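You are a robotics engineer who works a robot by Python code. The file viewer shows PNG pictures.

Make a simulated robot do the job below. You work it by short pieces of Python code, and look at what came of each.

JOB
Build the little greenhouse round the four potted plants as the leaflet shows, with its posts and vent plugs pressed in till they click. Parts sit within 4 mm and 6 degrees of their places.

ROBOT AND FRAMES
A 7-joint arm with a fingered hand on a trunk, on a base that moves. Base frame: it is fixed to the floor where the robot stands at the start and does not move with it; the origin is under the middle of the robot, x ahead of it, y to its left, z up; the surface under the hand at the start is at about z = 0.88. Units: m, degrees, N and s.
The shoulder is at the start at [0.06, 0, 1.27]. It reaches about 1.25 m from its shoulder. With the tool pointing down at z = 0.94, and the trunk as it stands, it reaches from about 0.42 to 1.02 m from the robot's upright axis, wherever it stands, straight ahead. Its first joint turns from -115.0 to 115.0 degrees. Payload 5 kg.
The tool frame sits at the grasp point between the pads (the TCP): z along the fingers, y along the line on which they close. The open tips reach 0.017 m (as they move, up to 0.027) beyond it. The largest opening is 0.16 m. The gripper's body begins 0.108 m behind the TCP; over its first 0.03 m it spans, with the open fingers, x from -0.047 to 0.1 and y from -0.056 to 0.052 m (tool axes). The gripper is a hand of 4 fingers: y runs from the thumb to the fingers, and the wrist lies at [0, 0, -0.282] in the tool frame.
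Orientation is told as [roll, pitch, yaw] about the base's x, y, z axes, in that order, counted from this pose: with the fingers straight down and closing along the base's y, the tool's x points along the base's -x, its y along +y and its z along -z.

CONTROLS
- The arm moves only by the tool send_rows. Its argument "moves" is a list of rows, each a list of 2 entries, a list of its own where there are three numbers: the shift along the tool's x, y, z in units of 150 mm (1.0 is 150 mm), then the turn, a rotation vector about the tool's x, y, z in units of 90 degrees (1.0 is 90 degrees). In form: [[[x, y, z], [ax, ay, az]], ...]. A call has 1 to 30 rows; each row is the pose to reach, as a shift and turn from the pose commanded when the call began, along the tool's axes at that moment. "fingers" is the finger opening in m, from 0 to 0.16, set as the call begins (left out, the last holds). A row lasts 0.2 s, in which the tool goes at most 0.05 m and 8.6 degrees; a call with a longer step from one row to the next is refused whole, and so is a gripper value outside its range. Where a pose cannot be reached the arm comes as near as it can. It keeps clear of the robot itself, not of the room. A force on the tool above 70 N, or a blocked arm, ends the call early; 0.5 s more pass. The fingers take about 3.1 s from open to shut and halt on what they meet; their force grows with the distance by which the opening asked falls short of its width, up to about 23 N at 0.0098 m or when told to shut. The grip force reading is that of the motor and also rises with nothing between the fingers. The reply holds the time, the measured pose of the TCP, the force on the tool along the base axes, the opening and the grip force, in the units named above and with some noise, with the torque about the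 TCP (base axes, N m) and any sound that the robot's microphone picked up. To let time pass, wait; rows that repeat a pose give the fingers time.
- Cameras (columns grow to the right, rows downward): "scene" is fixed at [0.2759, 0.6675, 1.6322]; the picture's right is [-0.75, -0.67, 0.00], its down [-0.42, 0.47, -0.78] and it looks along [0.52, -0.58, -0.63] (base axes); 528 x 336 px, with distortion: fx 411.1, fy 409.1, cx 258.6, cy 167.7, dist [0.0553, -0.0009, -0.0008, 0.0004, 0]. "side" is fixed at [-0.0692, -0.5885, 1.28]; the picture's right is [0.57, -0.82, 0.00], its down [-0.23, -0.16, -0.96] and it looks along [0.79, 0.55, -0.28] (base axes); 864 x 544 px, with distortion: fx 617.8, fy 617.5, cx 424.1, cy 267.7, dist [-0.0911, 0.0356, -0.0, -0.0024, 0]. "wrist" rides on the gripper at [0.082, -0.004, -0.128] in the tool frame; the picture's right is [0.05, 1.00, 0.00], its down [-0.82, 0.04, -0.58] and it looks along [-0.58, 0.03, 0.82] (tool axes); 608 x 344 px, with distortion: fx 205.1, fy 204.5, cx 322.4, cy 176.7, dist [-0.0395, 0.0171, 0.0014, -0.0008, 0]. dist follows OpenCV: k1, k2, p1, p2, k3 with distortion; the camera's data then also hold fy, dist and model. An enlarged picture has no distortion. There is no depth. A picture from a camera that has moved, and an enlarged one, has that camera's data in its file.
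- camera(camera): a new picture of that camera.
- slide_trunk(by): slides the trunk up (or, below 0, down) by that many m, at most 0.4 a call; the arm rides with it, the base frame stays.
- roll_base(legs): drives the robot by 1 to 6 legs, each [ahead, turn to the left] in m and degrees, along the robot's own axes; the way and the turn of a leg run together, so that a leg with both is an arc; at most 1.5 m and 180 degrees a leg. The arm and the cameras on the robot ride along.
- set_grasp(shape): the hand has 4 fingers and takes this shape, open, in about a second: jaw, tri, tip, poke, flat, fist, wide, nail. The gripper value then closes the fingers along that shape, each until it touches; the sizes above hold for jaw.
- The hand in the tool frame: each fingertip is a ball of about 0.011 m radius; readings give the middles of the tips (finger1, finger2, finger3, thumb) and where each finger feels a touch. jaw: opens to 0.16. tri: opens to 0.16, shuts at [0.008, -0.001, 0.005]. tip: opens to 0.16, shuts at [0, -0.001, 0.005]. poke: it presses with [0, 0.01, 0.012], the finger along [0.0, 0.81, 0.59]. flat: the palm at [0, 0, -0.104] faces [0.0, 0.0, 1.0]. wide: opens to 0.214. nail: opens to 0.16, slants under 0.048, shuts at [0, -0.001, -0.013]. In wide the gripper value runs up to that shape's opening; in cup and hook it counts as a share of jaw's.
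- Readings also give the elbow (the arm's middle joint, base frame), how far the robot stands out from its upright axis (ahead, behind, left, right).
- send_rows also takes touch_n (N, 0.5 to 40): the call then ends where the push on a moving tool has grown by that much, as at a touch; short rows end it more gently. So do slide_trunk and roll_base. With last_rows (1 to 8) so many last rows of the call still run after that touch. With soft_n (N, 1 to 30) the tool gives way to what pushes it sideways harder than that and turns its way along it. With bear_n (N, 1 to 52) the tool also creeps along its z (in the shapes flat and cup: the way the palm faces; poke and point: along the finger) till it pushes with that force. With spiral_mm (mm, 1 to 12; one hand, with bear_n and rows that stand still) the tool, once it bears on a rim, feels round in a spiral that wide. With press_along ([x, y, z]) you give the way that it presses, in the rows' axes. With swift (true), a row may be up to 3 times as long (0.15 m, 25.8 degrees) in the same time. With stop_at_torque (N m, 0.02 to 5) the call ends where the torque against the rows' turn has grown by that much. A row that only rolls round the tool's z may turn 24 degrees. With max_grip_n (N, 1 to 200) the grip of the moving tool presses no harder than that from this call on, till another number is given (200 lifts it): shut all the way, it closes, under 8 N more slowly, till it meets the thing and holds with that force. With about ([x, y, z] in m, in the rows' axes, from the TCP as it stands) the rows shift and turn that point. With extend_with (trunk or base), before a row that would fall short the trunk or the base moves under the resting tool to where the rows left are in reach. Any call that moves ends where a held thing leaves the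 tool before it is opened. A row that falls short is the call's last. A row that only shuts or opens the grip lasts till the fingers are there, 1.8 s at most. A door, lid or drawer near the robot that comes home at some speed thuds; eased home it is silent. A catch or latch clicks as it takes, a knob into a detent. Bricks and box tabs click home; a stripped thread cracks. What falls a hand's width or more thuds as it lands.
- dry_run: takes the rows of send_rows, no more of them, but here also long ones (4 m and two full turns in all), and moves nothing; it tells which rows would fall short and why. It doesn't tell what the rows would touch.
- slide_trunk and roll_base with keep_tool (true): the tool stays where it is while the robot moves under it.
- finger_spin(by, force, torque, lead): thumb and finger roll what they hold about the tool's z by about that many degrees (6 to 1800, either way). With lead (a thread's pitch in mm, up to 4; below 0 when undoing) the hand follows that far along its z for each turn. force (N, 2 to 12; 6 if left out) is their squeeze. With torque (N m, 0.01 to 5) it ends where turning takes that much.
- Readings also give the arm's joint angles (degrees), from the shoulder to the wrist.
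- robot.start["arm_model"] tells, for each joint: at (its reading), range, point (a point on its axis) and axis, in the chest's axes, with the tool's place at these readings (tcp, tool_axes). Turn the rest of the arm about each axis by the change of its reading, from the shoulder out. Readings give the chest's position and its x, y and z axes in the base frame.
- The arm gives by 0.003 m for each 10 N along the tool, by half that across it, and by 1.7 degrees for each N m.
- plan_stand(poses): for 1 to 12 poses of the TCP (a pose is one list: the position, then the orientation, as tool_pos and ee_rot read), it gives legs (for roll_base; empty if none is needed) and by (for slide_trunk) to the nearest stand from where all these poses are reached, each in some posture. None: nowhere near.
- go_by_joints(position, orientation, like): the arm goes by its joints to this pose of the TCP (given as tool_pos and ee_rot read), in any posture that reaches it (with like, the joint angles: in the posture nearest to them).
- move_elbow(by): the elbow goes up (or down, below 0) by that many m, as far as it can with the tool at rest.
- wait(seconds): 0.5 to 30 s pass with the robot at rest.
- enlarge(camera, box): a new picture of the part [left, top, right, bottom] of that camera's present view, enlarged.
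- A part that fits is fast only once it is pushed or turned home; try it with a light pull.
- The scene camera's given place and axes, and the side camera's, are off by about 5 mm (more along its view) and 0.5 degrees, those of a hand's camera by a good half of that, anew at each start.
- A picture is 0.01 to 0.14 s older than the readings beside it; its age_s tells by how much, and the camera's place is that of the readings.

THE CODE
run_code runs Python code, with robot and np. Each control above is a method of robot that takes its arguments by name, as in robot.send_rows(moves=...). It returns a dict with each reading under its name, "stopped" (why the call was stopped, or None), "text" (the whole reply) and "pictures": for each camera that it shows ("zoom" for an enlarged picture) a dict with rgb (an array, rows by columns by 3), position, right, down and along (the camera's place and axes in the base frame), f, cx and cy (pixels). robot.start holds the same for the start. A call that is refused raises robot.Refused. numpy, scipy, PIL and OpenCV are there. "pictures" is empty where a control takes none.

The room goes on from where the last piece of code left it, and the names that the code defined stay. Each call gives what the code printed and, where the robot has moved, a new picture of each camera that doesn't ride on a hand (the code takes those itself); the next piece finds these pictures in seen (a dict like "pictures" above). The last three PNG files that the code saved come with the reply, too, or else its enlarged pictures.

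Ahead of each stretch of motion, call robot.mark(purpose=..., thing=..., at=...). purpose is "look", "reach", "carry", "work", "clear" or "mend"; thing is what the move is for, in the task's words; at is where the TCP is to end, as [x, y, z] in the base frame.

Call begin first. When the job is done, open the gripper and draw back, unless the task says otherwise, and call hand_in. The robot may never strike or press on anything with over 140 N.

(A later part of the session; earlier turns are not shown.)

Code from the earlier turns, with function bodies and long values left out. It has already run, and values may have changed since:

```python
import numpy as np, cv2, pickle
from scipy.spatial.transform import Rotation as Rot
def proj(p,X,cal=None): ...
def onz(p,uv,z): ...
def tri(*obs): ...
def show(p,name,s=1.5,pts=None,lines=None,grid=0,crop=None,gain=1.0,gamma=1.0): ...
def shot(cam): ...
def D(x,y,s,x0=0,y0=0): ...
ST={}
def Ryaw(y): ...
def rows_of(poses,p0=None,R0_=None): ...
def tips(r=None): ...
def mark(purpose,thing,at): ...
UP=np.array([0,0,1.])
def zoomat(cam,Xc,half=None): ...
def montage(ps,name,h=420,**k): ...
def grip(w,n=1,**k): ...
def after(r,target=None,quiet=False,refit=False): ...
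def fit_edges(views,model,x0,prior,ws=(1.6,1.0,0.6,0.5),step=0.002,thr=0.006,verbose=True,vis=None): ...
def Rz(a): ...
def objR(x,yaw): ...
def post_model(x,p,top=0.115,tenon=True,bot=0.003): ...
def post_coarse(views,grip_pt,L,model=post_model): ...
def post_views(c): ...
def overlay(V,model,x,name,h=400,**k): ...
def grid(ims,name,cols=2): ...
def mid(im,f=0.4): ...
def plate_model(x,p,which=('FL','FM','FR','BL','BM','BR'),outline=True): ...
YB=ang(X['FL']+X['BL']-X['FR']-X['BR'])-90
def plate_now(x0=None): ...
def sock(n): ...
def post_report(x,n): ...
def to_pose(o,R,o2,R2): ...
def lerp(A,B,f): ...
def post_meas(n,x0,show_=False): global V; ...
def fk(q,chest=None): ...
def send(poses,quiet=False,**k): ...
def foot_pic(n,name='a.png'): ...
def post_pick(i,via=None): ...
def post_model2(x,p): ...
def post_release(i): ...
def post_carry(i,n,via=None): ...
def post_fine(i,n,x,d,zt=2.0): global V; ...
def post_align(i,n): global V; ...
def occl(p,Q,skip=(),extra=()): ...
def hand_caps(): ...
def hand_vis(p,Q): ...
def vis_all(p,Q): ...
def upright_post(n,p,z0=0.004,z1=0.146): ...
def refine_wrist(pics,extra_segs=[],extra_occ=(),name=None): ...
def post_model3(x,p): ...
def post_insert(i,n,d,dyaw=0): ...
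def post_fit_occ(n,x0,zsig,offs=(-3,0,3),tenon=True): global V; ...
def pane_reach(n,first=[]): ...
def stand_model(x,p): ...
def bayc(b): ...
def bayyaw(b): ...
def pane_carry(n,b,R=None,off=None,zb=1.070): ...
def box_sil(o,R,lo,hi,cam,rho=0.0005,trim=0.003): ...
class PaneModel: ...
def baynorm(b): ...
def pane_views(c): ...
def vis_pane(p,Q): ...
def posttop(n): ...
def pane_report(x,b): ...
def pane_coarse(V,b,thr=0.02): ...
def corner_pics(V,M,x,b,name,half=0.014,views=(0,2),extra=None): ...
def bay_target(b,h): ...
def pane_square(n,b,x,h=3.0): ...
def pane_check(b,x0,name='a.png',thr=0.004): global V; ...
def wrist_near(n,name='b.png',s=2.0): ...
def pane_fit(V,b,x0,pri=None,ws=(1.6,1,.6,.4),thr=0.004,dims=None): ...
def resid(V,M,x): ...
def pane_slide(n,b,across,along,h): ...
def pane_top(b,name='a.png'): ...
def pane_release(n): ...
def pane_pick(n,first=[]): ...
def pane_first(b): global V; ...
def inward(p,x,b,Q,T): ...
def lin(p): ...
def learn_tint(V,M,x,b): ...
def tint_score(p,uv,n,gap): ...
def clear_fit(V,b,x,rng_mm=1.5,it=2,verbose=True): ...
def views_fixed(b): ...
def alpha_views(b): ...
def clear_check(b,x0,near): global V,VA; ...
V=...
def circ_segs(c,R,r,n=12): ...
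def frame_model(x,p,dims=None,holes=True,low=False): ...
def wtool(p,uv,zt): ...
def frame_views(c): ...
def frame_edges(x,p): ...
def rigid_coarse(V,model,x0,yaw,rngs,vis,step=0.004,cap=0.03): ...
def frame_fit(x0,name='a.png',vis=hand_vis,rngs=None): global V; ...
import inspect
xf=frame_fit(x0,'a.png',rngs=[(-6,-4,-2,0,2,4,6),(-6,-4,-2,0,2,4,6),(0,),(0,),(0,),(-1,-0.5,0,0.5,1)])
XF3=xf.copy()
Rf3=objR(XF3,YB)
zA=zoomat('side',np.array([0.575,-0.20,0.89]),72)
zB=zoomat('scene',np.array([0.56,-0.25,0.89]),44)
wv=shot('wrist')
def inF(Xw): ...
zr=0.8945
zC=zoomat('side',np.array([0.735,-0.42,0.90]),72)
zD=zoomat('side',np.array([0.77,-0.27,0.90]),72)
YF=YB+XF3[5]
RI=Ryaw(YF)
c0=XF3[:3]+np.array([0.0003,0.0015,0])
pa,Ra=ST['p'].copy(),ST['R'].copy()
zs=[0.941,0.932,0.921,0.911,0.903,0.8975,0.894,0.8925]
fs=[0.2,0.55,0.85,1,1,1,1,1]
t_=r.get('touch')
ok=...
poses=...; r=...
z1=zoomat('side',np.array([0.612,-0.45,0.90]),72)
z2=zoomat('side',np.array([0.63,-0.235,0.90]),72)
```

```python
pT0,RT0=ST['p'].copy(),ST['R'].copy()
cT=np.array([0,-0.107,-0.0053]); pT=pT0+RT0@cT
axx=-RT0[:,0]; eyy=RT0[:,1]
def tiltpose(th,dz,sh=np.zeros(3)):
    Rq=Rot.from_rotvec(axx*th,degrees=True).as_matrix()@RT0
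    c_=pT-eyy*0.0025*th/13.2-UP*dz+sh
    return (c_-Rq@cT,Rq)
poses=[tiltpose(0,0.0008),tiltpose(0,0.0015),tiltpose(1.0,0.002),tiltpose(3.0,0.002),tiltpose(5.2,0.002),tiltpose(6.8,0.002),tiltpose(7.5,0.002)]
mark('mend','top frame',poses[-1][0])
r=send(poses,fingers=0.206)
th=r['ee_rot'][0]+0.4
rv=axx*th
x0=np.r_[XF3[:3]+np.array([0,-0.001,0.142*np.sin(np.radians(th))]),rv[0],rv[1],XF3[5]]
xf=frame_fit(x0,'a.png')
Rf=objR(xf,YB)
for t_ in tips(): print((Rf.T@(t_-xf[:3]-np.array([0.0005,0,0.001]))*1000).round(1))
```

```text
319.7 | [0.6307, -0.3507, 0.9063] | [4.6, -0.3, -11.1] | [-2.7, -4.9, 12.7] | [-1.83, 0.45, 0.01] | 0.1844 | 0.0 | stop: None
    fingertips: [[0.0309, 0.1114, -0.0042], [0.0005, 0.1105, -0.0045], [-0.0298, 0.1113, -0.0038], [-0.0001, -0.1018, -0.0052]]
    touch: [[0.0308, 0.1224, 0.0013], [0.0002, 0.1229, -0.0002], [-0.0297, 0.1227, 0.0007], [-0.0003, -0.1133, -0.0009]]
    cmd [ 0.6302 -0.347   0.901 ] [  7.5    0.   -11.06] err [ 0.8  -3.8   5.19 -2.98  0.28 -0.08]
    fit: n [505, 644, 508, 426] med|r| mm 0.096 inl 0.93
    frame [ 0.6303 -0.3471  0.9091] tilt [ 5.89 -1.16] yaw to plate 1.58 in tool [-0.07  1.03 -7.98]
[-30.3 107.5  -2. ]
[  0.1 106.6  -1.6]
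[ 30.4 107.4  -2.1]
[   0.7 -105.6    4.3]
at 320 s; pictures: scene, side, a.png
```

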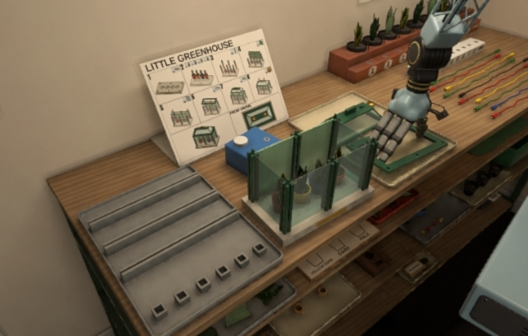

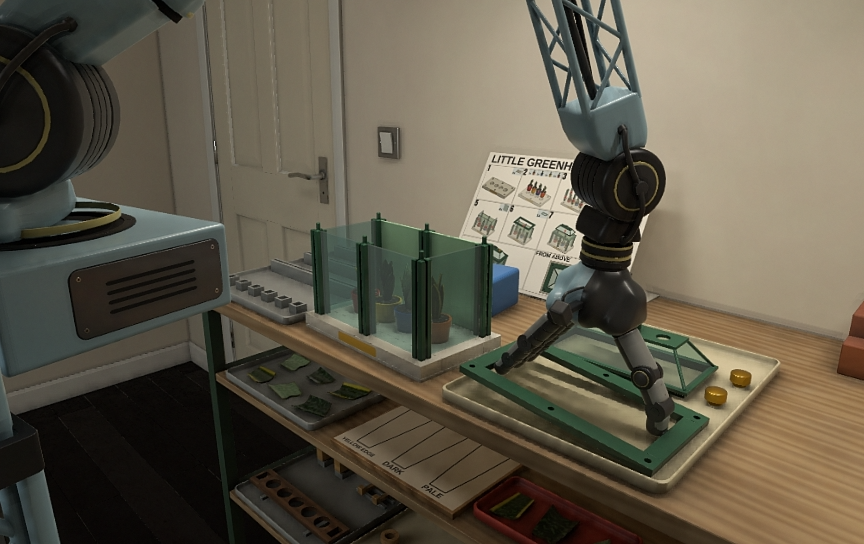

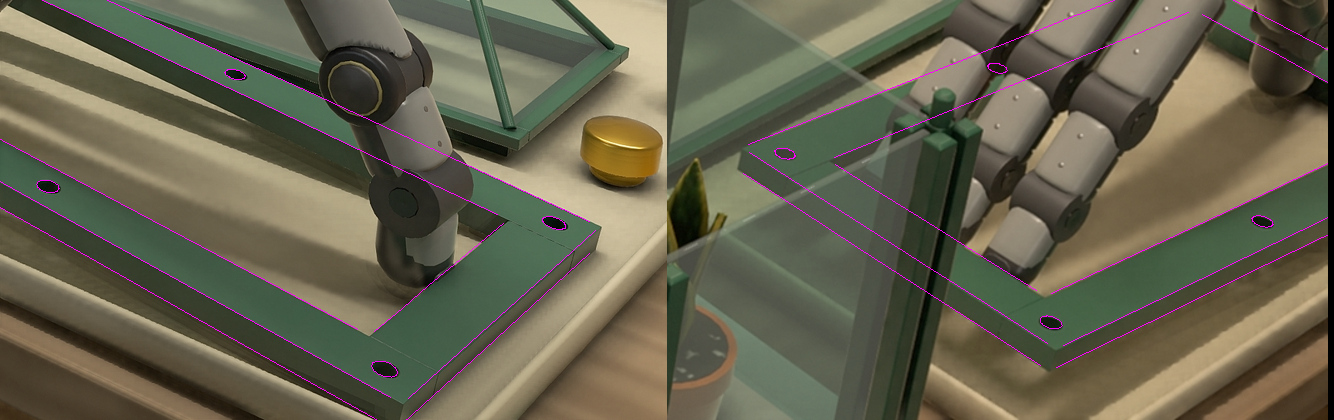

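```python
SH=eyy*0.036+axx*0.0115
seq=[(7.5,0.06),(7.4,0.22),(7.2,0.45),(7.0,0.69),(6.6,0.88),(5.9,0.98),(4.9,1),(4.0,1),(3.3,1)]
poses=[tiltpose(a_,0.002,SH*f_) for a_,f_ in seq]
mark('mend','top frame',poses[-1][0])
r=send(poses)
rv=axx*2.6
x0=np.r_[XF3[:3]+eyy*0.033+axx*0.010+UP*0.0064,rv[0],rv[1],XF3[5]]
xf=frame_fit(x0,'a.png',rngs=[(-4,-2,0,2,4),(-6,-4,-2,0,2,4),(-1.5,0,1.5),(-.7,0,.7),(0,),(-1,0,1)])
Rf=objR(xf,YB); print('shift',inF(xf[:3]))
for t_ in tips(): print((Rf.T@(t_-xf[:3]-np.array([0.0005,0,0.001]))*1000).round(1))
z1=zoomat('side',np.array([0.60,-0.20,0.90]),72); z2=zoomat('side',np.array([0.62,-0.43,0.90]),72)
montage([z1,z2],'b.png',h=480)
```

```text
322.6 | [0.6485, -0.3158, 0.8976] | [2.0, -0.1, -11.3] | [-2.9, -2.5, 12.9] | [-0.59, 0.02, 0.02] | 0.1808 | 0.0 | stop: None
    fingertips: [[0.0303, 0.1084, -0.0007], [0.0003, 0.1081, -0.0013], [-0.0297, 0.1074, -0.0017], [0.0001, -0.1048, -0.0059]]
    touch: [[0.0296, 0.1202, 0.0018], [-0.0006, 0.1193, 0.0021], [-0.0293, 0.1197, 0.0016], [0.0003, -0.1156, -0.0028]]
    cmd [ 0.6486 -0.3128  0.8932] [  3.3    0.   -11.06] err [ 0.33 -2.65  4.2  -1.24  0.15 -0.29]
    fit: n [541, 667, 473, 385] med|r| mm 0.067 inl 0.96
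    frame [ 0.6479 -0.3134  0.901 ] tilt [ 2.64 -0.52] yaw to plate 1.42 in tool [ 0.57 -0.26 -7.86]
shift [10.9 36.3  6.5]
[-29.7 105.9  -4.9]
[  0.3 105.5  -4.3]
[ 30.3 104.8  -3.8]
[   0.3 -107.3    2.9]
at 325 s; pictures: scene, side, a.png, b.png
```

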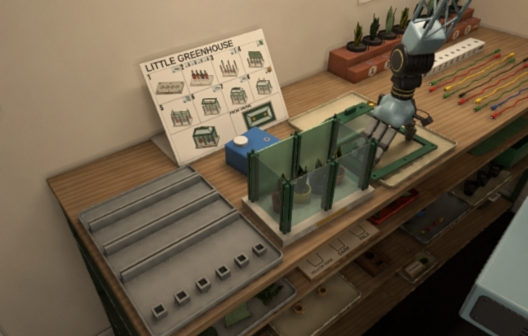

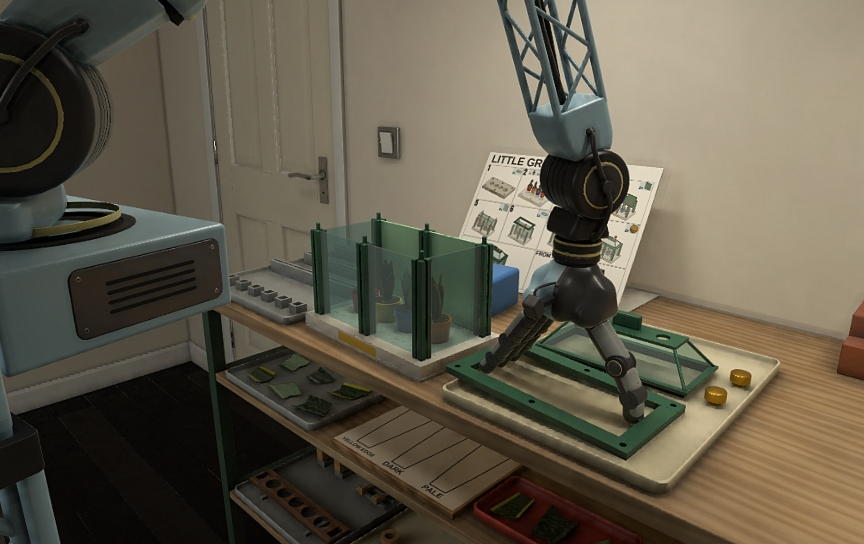

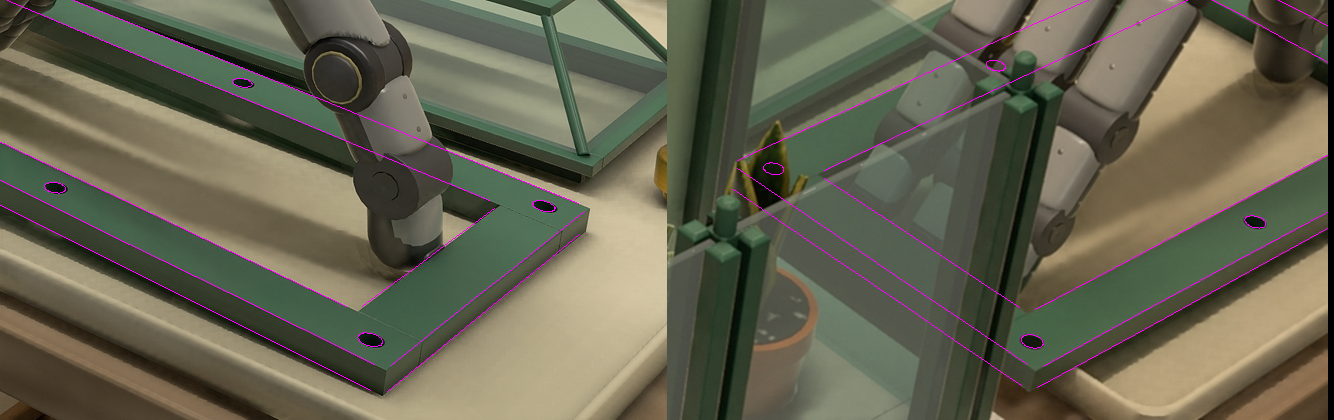

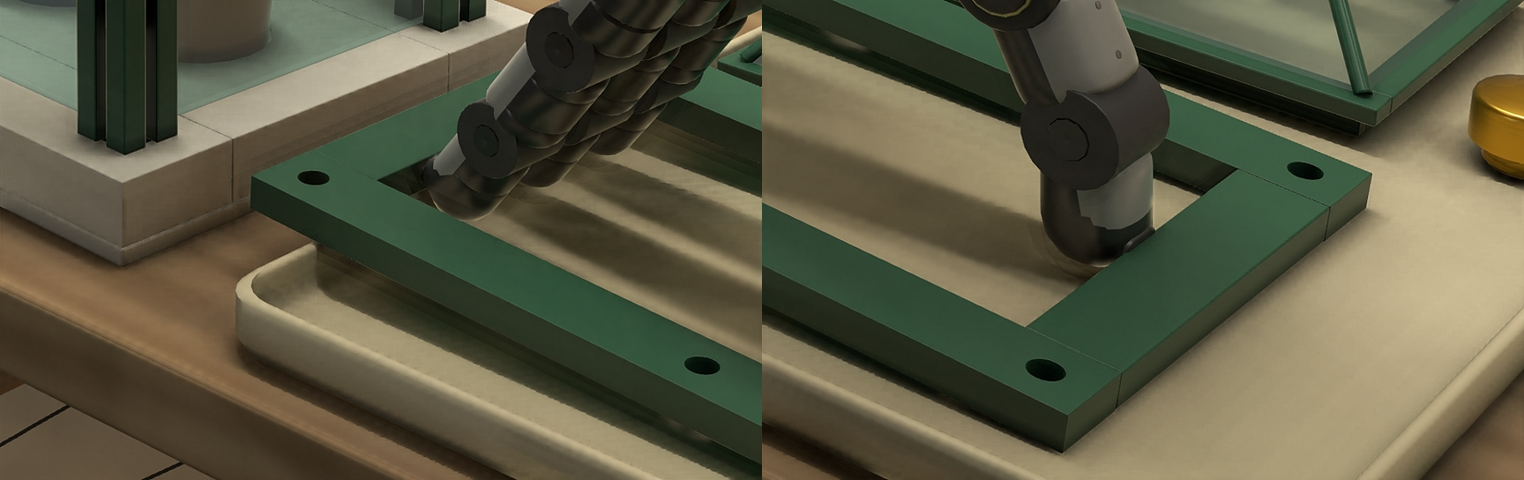

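```python
XF4=xf.copy(); YF=YB+XF4[5]
pa,Ra=ST['p'].copy(),ST['R'].copy()
ctr=XF4[:3]+objR(XF4,YB)@np.array([0,0,-0.005])
RG=Ryaw(YF-90)
zs=[0.895,0.899,0.904,0.911,0.920,0.929,0.936,0.940,0.942,0.942,0.942,0.941,0.940,0.938,0.936,0.933,0.930,0.927,0.9245,0.923]
turn=[0,0,0,0,0,1.5,5.5,12,20,28.3,36.6,44.9,53.2,61.5,69.8,77.5,84,88.3,90,90]
roll=[3.2,2.9,2.4,1.7,1.0,0.4,0]+[0]*13
poses=[]
for i,(z,t_,ro) in enumerate(zip(zs,turn,roll)):
    f=min(1,max(0,(i-2)/10))
    xy=pa[:2]+(ctr[:2]+np.array([0.0003,0])-pa[:2])*f
    yaw=-11.06+(YF-90+11.06)*t_/90
    poses.append((np.r_[xy,z],Rot.from_rotvec(axx*ro,degrees=True).as_matrix()@Ryaw(yaw)))
d=robot.dry_run(moves=rows_of(poses)); print(d['text'][:300])
mark('mend','top frame',poses[-1][0])
r=send(poses,fingers=0.159)
xf=frame_fit(XF4,'a.png')
Rf=objR(xf,YB); print('shift',inF(xf[:3]))
for t_ in tips(): print((Rf.T@(t_-xf[:3]-np.array([0.0005,0,0.001]))*1000).round(1), inF(t_))
z1=zoomat('side',np.array([0.565,-0.30,0.91]),72); z2=zoomat('side',np.array([0.735,-0.33,0.91]),72)
montage([z1,z2],'b.png',h=480); show(ST['w'],'c.png',2)
```

```text
every row is in reach
fingertips at the last pose, as now bent (base frame): [[0.76, -0.305, 0.924], [0.754, -0.334, 0.924], [0.748, -0.364, 0.924], [0.545, -0.293, 0.929]]
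331.5 | [0.6476, -0.3121, 0.9232] | [0.0, 0.1, -101.1] | [0.5, 0.1, 0.2] | [0.03, 0.01, 0.03] | 0.1576 | 0.1 | stop: None
    fingertips: [[0.0298, 0.0885, 0.0055], [-0.0003, 0.0885, 0.0056], [-0.0296, 0.0886, 0.0066], [0.0006, -0.0916, 0.0043]]
    cmd [ 0.6483 -0.3131  0.923 ] [   0.      0.   -101.26] err [ 0.58  0.67 -0.72  0.1  -0.03  0.08]
    fit: n [513, 700, 597, 517] med|r| mm 0.075 inl 0.97
    frame [ 0.6458 -0.3212  0.9009] tilt [ 2.5  -0.42] yaw to plate 1.37 in tool [-8.34 -0.83 22.11]
shift [10.4 28.3  6.4]
[87.8 39.9 14.2] [98.9 67.3 23.2]
[87.9  9.8 15.4] [98.9 37.2 23.1]
[ 88.1 -19.5  15.7] [98.9  7.9 22. ]
[-92.2  10.2  16.4] [-81.2  38.2  24.4]
at 332 s; pictures: scene, side, a.png, b.png, c.png
```

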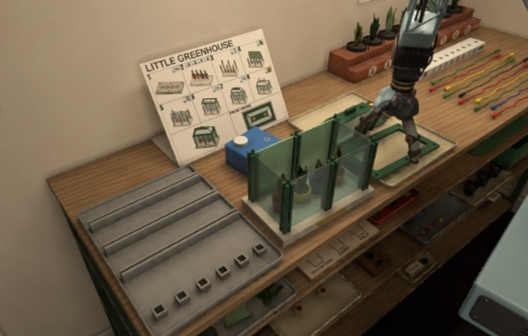

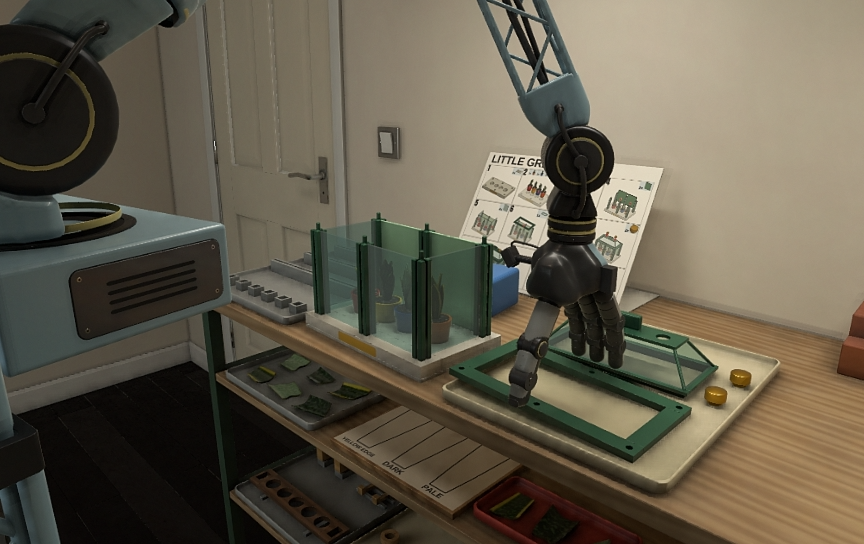

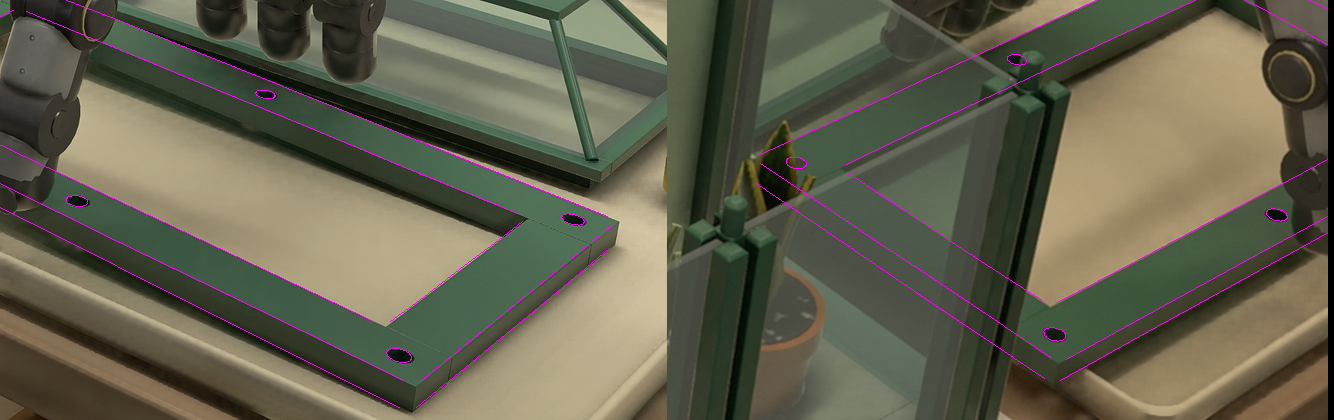

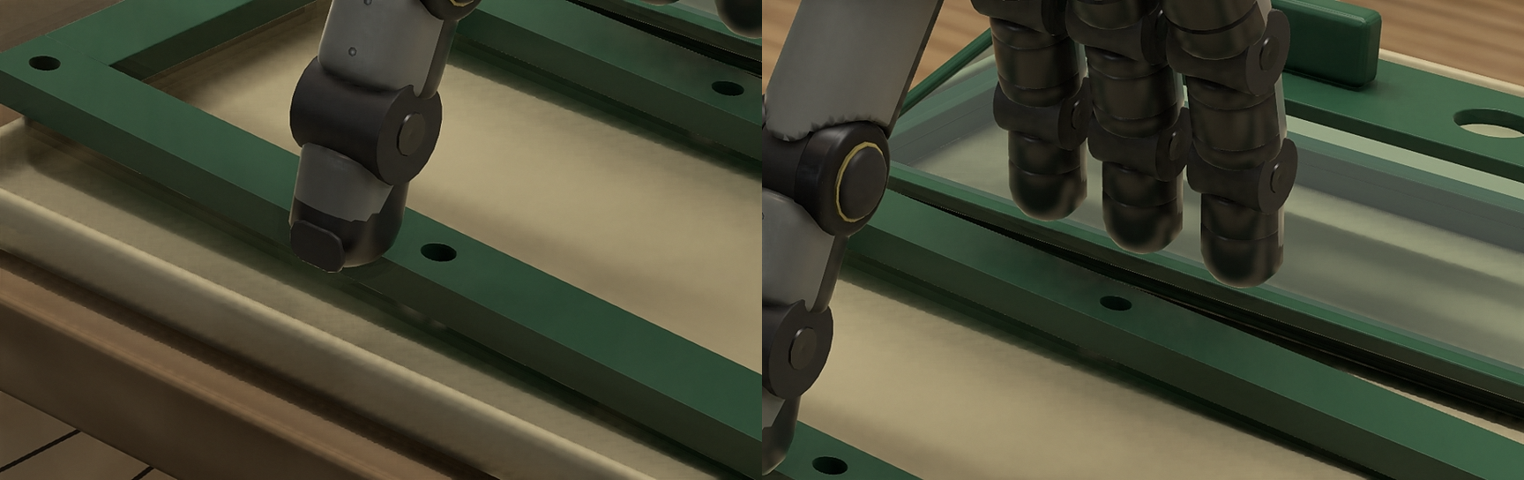

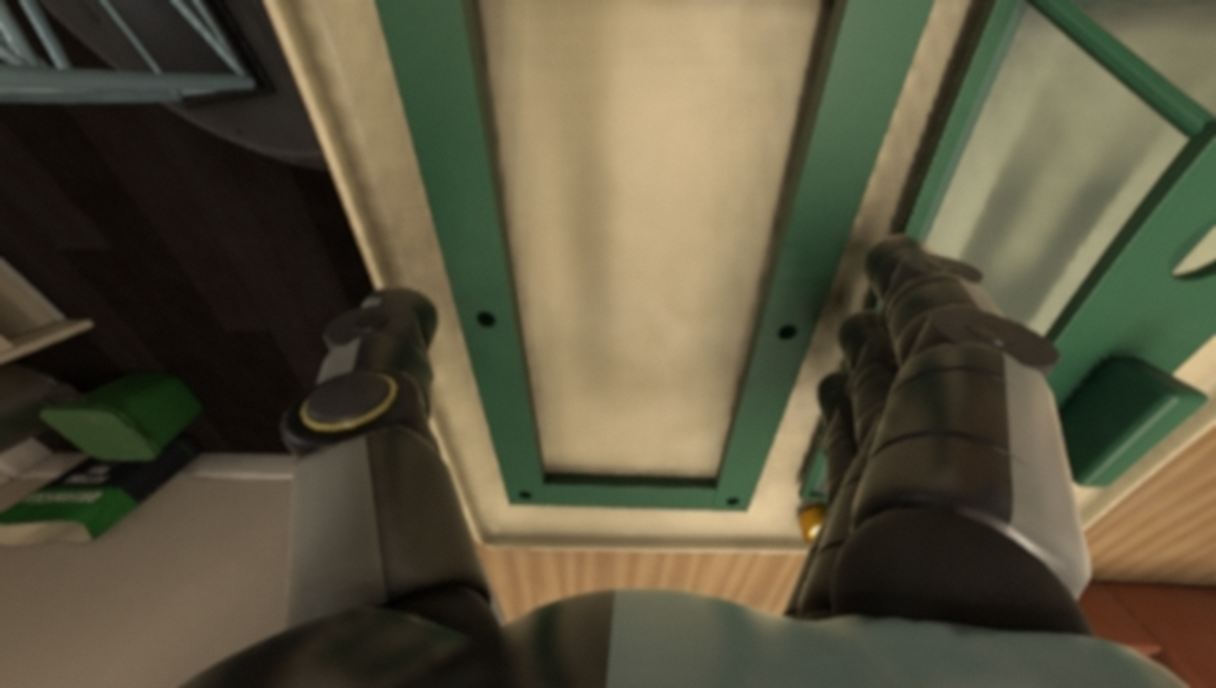

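```python
XF5=xf.copy(); Rf5=objR(XF5,YB); RG=Ryaw(YB+XF5[5]-90)
pa,Ra=ST['p'].copy(),ST['R'].copy()
ex_=Rz(YB+XF5[5])[:,0]; ey_=Rz(YB+XF5[5])[:,1]
pg=pa+ex_*0.0010-ey_*0.0090
mark('mend','top frame',[pg[0],pg[1],0.900])
poses=[]
for z,f in zip((0.9215,0.9175,0.912,0.9065,0.9025,0.9000),(0.3,0.8,1,1,1,1)):
    q=lerp((pa,Ra),(pg,RG),f); poses.append((np.r_[q[0][:2],z],q[1]))
r=send(poses)
t_=r.get('touch')
ok=r['ft_force'][2]<9 and r['tool_pos'][2]<0.9035 and (t_ is None or all(a is None or abs(a[1]-b[1])<0.005 for a,b in zip(t_,r['fingertips'])))
if ok:
    r=grip(0.138,max_grip_n=200)
xf=frame_fit(XF5,'a.png')
Rf=objR(xf,YB)
for t_ in tips(): print((Rf.T@(t_-xf[:3]-np.array([0.0005,0,0.001]))*1000).round(1))
z1=zoomat('side',np.array([0.565,-0.31,0.90]),72); z2=zoomat('side',np.array([0.735,-0.34,0.90]),72)
montage([z1,z2],'b.png',h=480)
```

```text
333.2 | [0.6474, -0.3215, 0.9029] | [0.3, 0.2, -101.0] | [-1.7, 0.9, 3.9] | [-0.03, -0.04, 0.01] | 0.158 | 0.2 | stop: None
    fingertips: [[0.0298, 0.0885, 0.0055], [-0.0002, 0.0901, 0.0062], [-0.0293, 0.0902, 0.0061], [0.0006, -0.0916, 0.0043]]
    touch: [[0.03, 0.0928, 0.0121], [-0.0003, 0.0913, 0.0146], [-0.0303, 0.09, 0.0153], [-0.0001, -0.09, 0.0115]]
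    cmd [ 0.6475 -0.3222  0.9   ] [   0.     0.  -101.3] err [ 0.04 -0.14  1.52  0.07 -0.32  0.27]
334.0 | [0.6492, -0.3223, 0.9018] | [0.5, 0.0, -101.1] | [2.6, -0.3, 4.1] | [0.01, -0.08, 0.03] | 0.151 | 16.1 | stop: None
    mean force: [-0.18, 0.48, 4.63]
    fingertips: [[0.0296, 0.0827, 0.0059], [0.0005, 0.0836, 0.0058], [-0.0301, 0.0835, 0.0055], [0.0, -0.0942, 0.0034]]
    touch: [[0.0302, 0.0838, 0.0118], [-0.0008, 0.082, 0.0111], [-0.0313, 0.083, 0.0116], [-0.0003, -0.0869, 0.0082]]
    cmd [ 0.6475 -0.3222  0.9   ] [   0.     0.  -101.3] err [ 1.92 -0.64  0.53 -0.06 -0.43  0.14]
    fit: n [498, 606, 573, 427] med|r| mm 0.081 inl 0.96
    frame [ 0.6459 -0.3213  0.9008] tilt [ 2.51 -0.49] yaw to plate 1.38 in tool [ 0.59 -1.73 -0.84]
[85.6 29.1 -6.5]
[86.6  0.1 -5.1]
[ 86.6 -30.5  -3.4]
[-91.2  -1.   -4.2]
at 334 s; pictures: scene, side, a.png, b.png
```

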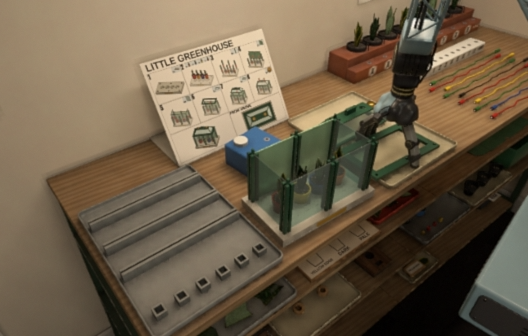

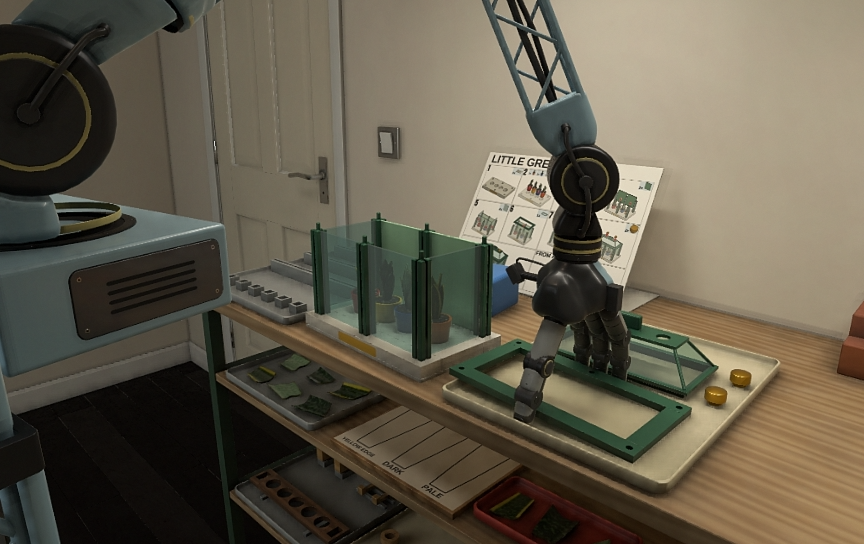

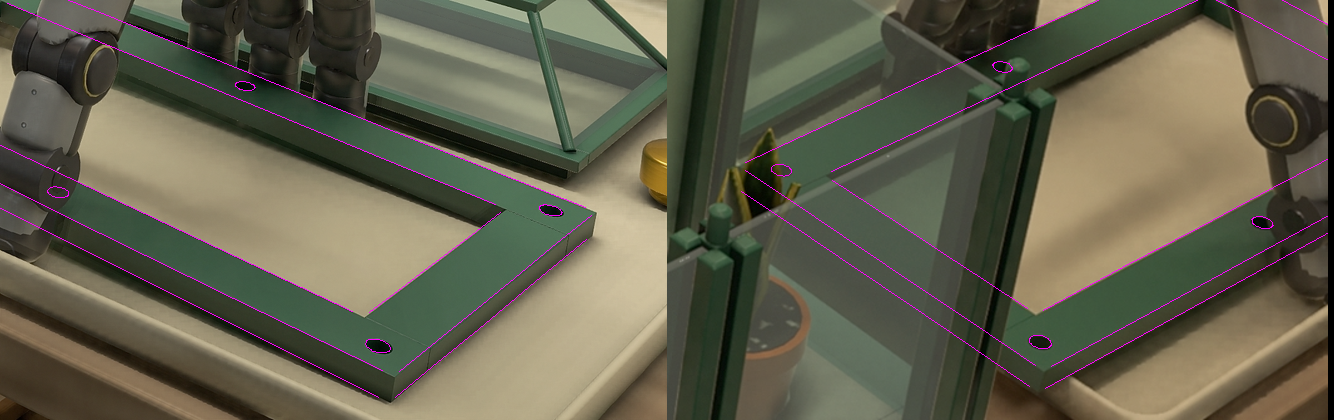

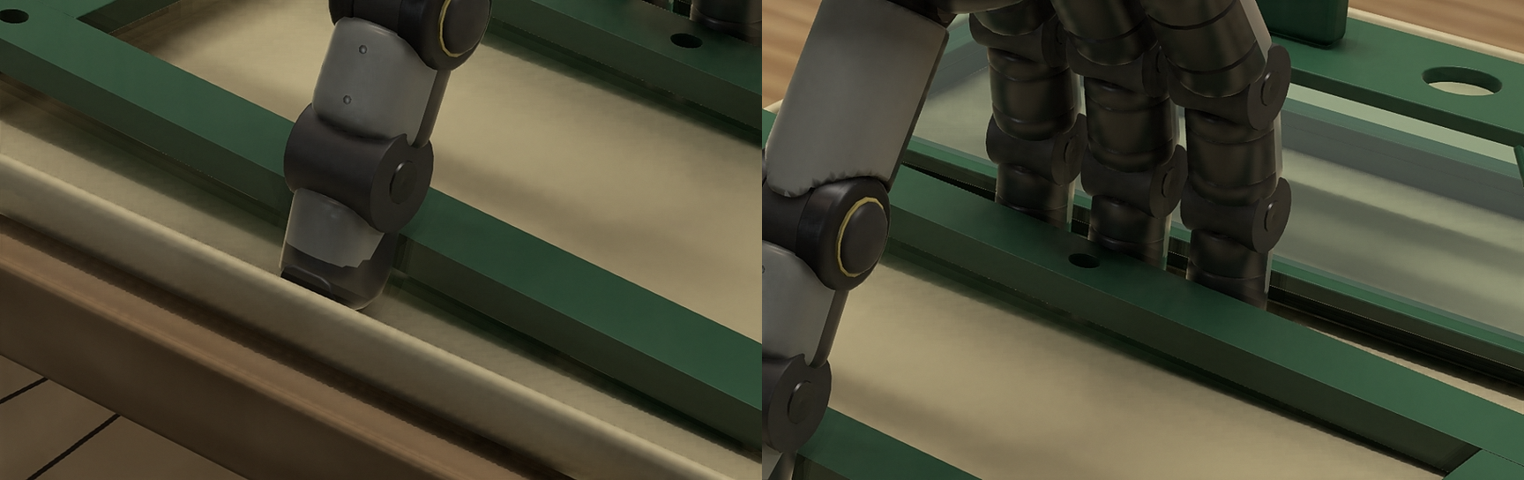

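```python
XF6=xf.copy(); pa,Ra=ST['p'].copy(),ST['R'].copy()
tv=np.array([XF6[3],XF6[4],0])
seq=[(0.002,0.1,0),(0.006,0.4,0),(0.012,0.8,0),(0.017,1,0.002),(0.020,1,0.008),(0.020,1,0.018),(0.019,1,0.029),(0.017,1,0.039),(0.0145,1,0.045),(0.013,1,0.047)]
poses=[(pa+UP*dz-ex_*dx,Rot.from_rotvec(-tv*f,degrees=True).as_matrix()@Ra) for dz,f,dx in seq]
mark('mend','top frame',poses[-1][0])
r=send(poses,max_grip_n=10)
t1=r['t']
x0=np.r_[XF6[:3]-ex_*(ex_@(pa-ST['p']))+UP*(ST['p'][2]-pa[2]-0.003),0,0,XF6[5]]
V0=frame_views(x0[:3])
z1=zoomat('side',x0[:3]-ex_*0.085,72); z2=zoomat('side',x0[:3]+ex_*0.085,72)
montage([z1,z2],'b.png',h=480)
```

```text
336.4 | [0.602, -0.3132, 0.9122] | [0.0, -2.8, -101.1] | [-0.4, -1.0, -0.9] | [-0.02, -0.01, 0.01] | 0.1514 | 9.5 | stop: None
    fingertips: [[0.0293, 0.082, 0.0071], [-0.0003, 0.0816, 0.006], [-0.0306, 0.0817, 0.0066], [0.0001, -0.0921, 0.0041]]
    touch: [[0.0297, 0.0733, 0.0054], [0.0001, 0.0731, 0.0061], [-0.0294, 0.0728, 0.0052], [-0.0002, -0.0813, 0.0036]]
    cmd [ 0.6014 -0.313   0.913 ] [   0.02   -2.56 -101.3 ] err [ 0.21  0.08 -0.27 -0.21  0.07  0.13]
at 336 s; pictures: scene, side, b.png
```

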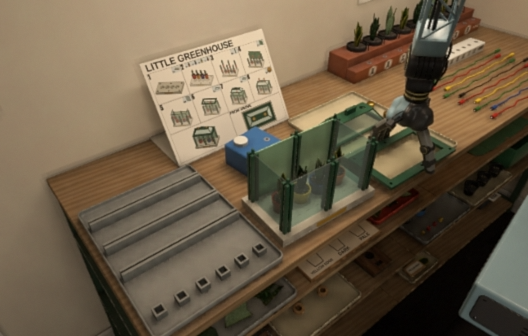

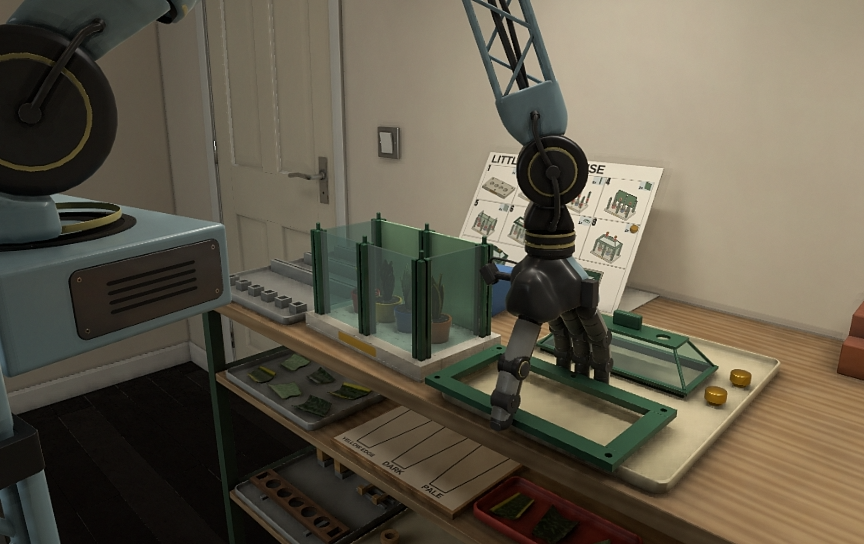

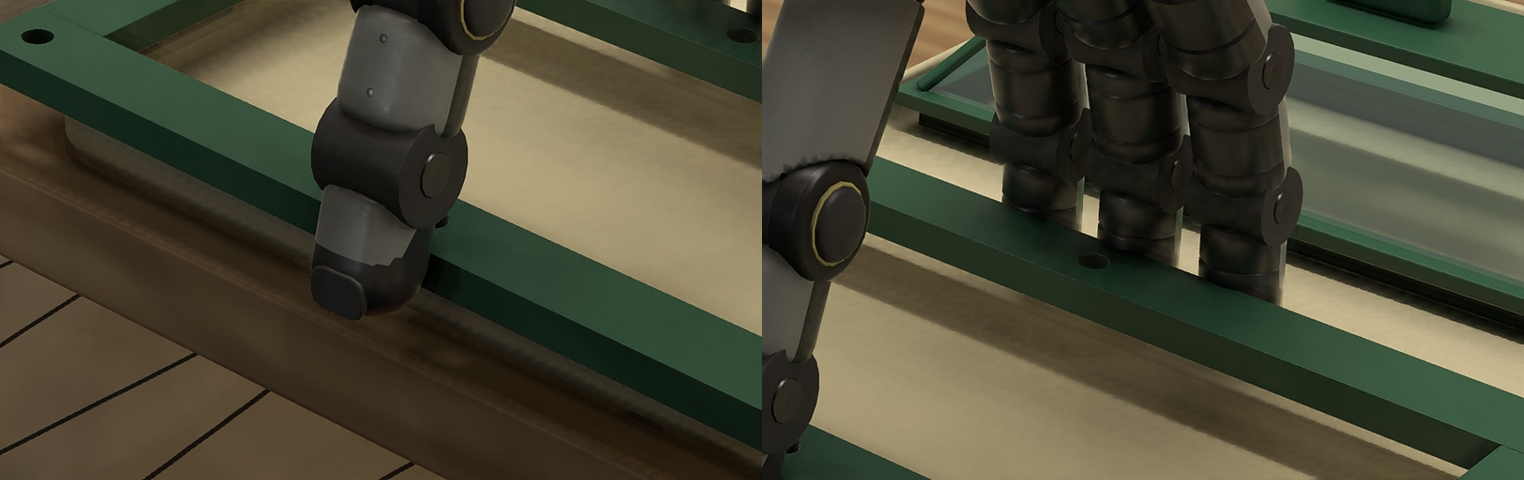

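```python
xf=frame_fit(x0,'a.png',rngs=[(-3,-1.5,0,1.5,3),(-3,-1.5,0,1.5,3),(-3,-1.5,0,1.5,3),(-1,0,1),(-1,0,1),(0,)])
Rf=objR(xf,YB)
for t_ in tips(): print((Rf.T@(t_-xf[:3]-np.array([0.0005,0,0.001]))*1000).round(1))
print('bottom above rim mm', (xf[2]-0.010-0.8968)*1000)
XF7=xf.copy()
```

```text
fit: n [461, 621, 555, 389] med|r| mm 0.136 inl 0.84
    frame [ 0.5985 -0.3118  0.9099] tilt [ 0.   -1.25] yaw to plate 1.23 in tool [ 0.67 -3.12  3.04]
[84.9 28.6 -9.2]
[84.7 -0.9 -6.5]
[ 85.  -31.2  -5.5]
[-88.9  -1.4  -0.9]
bottom above rim mm 3.130864362935637
at 336 s; pictures: a.png
```

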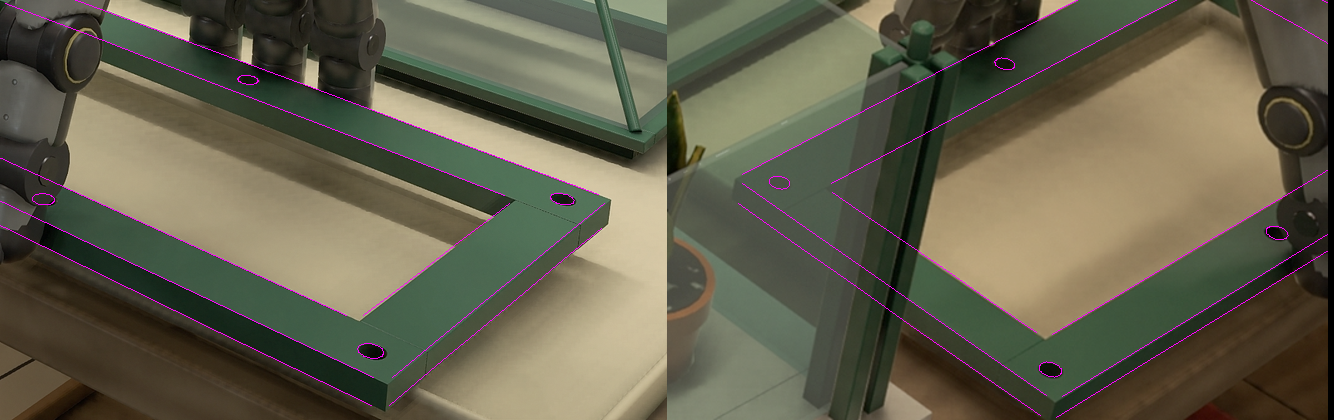

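```python
best=None
for dz in (-0.002,-0.001,0,0.001):
  for ty in (-1.2,-0.3):
    xs=XF7.copy(); xs[2]+=dz; xs[4]=ty; xs[0]-=dz*0.8
    xx,sd=fit_edges(V,frame_edges,xs,[.003]*3+[2,2,2],ws=(1.5,1.2,.8,.5),vis=hand_vis)
    print(xx.round(4))
grid(overlay(V,frame_edges,xx,'',h=480,gamma=0.8),'a.png')
```

```text
fit: n [461, 622, 555, 389] med|r| mm 0.135 inl 0.84
[ 0.5985 -0.3118  0.9099  0.0046 -1.2497  1.217 ]
    fit: n [461, 621, 556, 389] med|r| mm 0.136 inl 0.84
[ 0.5985 -0.3118  0.9099  0.0047 -1.2496  1.2171]
    fit: n [461, 621, 556, 389] med|r| mm 0.136 inl 0.84
[ 0.5985 -0.3118  0.9099  0.0047 -1.2498  1.2171]
    fit: n [461, 620, 556, 389] med|r| mm 0.136 inl 0.84
[ 0.5985 -0.3118  0.9099  0.0049 -1.25    1.2175]
    fit: n [461, 621, 557, 389] med|r| mm 0.136 inl 0.84
[ 0.5985 -0.3118  0.9099  0.0047 -1.2498  1.217 ]
    fit: n [461, 621, 555, 389] med|r| mm 0.135 inl 0.84
[ 0.5985 -0.3118  0.9099  0.0047 -1.2495  1.2172]
    fit: n [462, 621, 556, 389] med|r| mm 0.135 inl 0.84
[ 0.5985 -0.3118  0.9099  0.0044 -1.2495  1.2168]
    fit: n [461, 621, 556, 389] med|r| mm 0.136 inl 0.84
[ 0.5985 -0.3118  0.9099  0.0046 -1.2494  1.2172]
at 336 s; pictures: a.png
```

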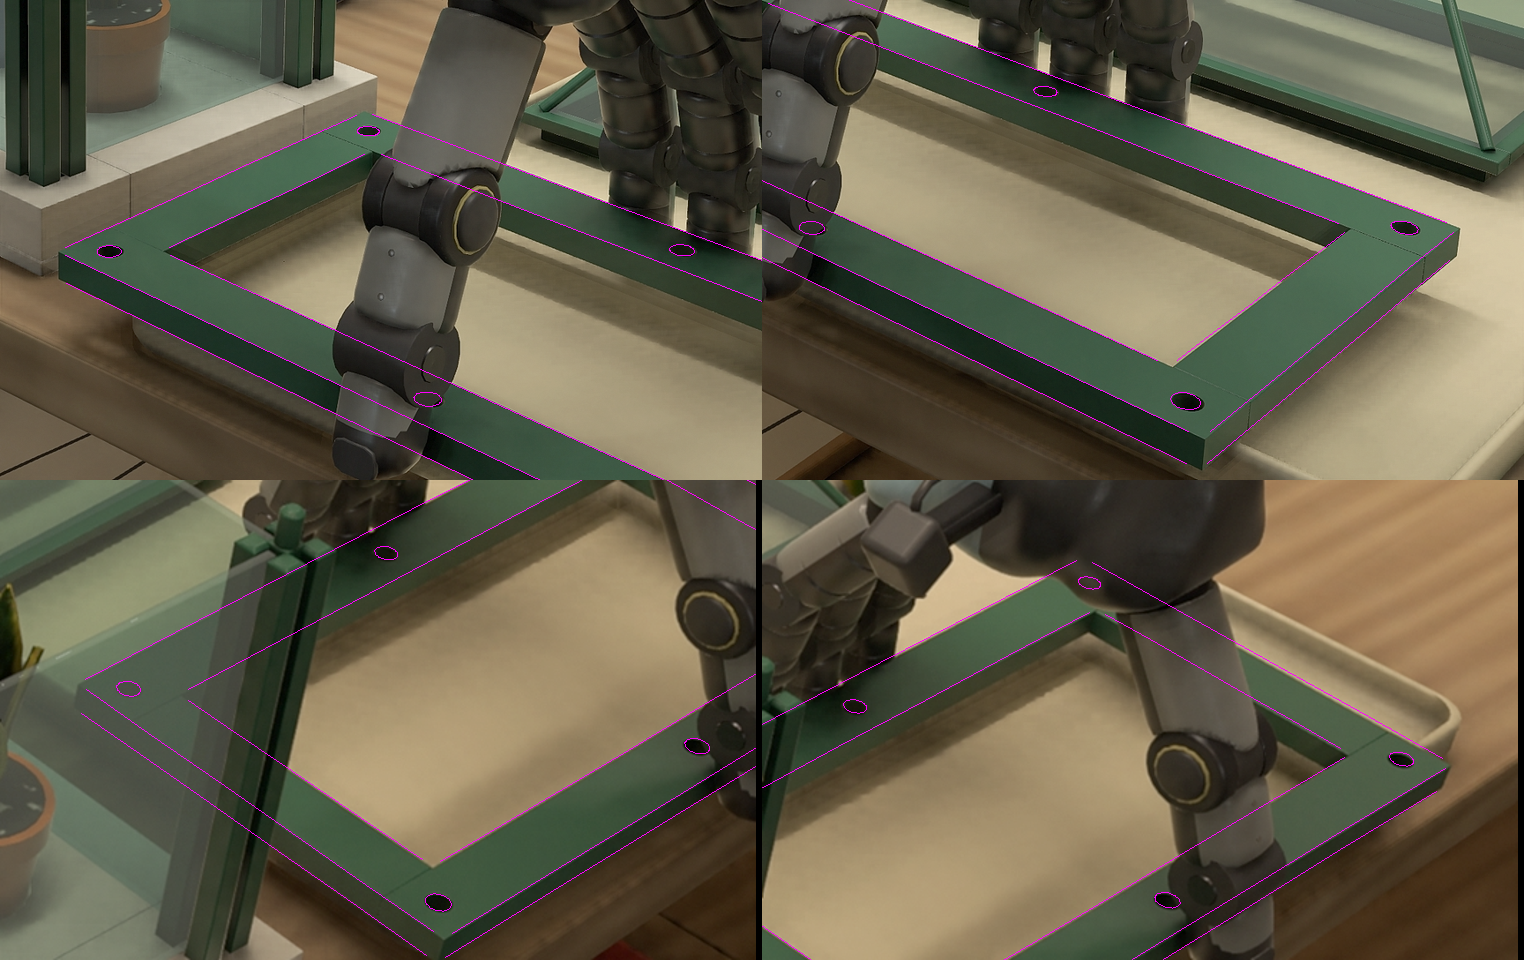

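```python
XF7=xx.copy()
robot.mark(purpose='mend',thing='top frame',at=[float(v) for v in ST['p']])
r=robot.wait(seconds=2); after(r,(ST['p'],ST['R']))
V=frame_views(x0[:3])
xx,sd=fit_edges(V,frame_edges,XF7,[.003]*3+[2,2,2],ws=(1.5,1.2,.8,.5),vis=hand_vis)
print((xx[:3]-XF7[:3])*1000,xx[3:]-XF7[3:])
Rf=objR(xx,YB)
for t_ in tips(): print((Rf.T@(t_-xx[:3]-np.array([0.0005,0,0.001]))*1000).round(1))
grid(overlay(V[:2],frame_edges,xx,'',h=480,gamma=0.8),'a.png')
```

```text
338.4 | [0.6019, -0.3133, 0.9123] | [-0.1, -2.8, -101.1] | [0.1, 0.0, -1.5] | [0.01, -0.02, 0.01] | 0.1514 | 10.1 | stop: None
    mean force: [-0.11, 0.1, -1.49]
    fingertips: [[0.0293, 0.082, 0.0071], [-0.0002, 0.082, 0.0073], [-0.0306, 0.0817, 0.0066], [0.0001, -0.0921, 0.0041]]
    touch: [[0.0301, 0.073, 0.0044], [0.0001, 0.0734, 0.0046], [-0.0308, 0.0736, 0.0052], [0.0001, -0.0805, 0.0027]]
    cmd [ 0.6014 -0.313   0.913 ] [   0.02   -2.56 -101.3 ] err [ 0.12  0.03 -0.17 -0.19  0.12  0.11]
    fit: n [463, 620, 558, 393] med|r| mm 0.085 inl 0.94
[-0.0589  0.0986 -0.3438] [-0.0943  0.1809  0.0165]
[84.9 28.4 -8.6]
[85.1 -1.1 -7.3]
[ 85.  -31.4  -5. ]
[-88.9  -1.6  -0.6]
at 338 s; pictures: scene, side, a.png
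```

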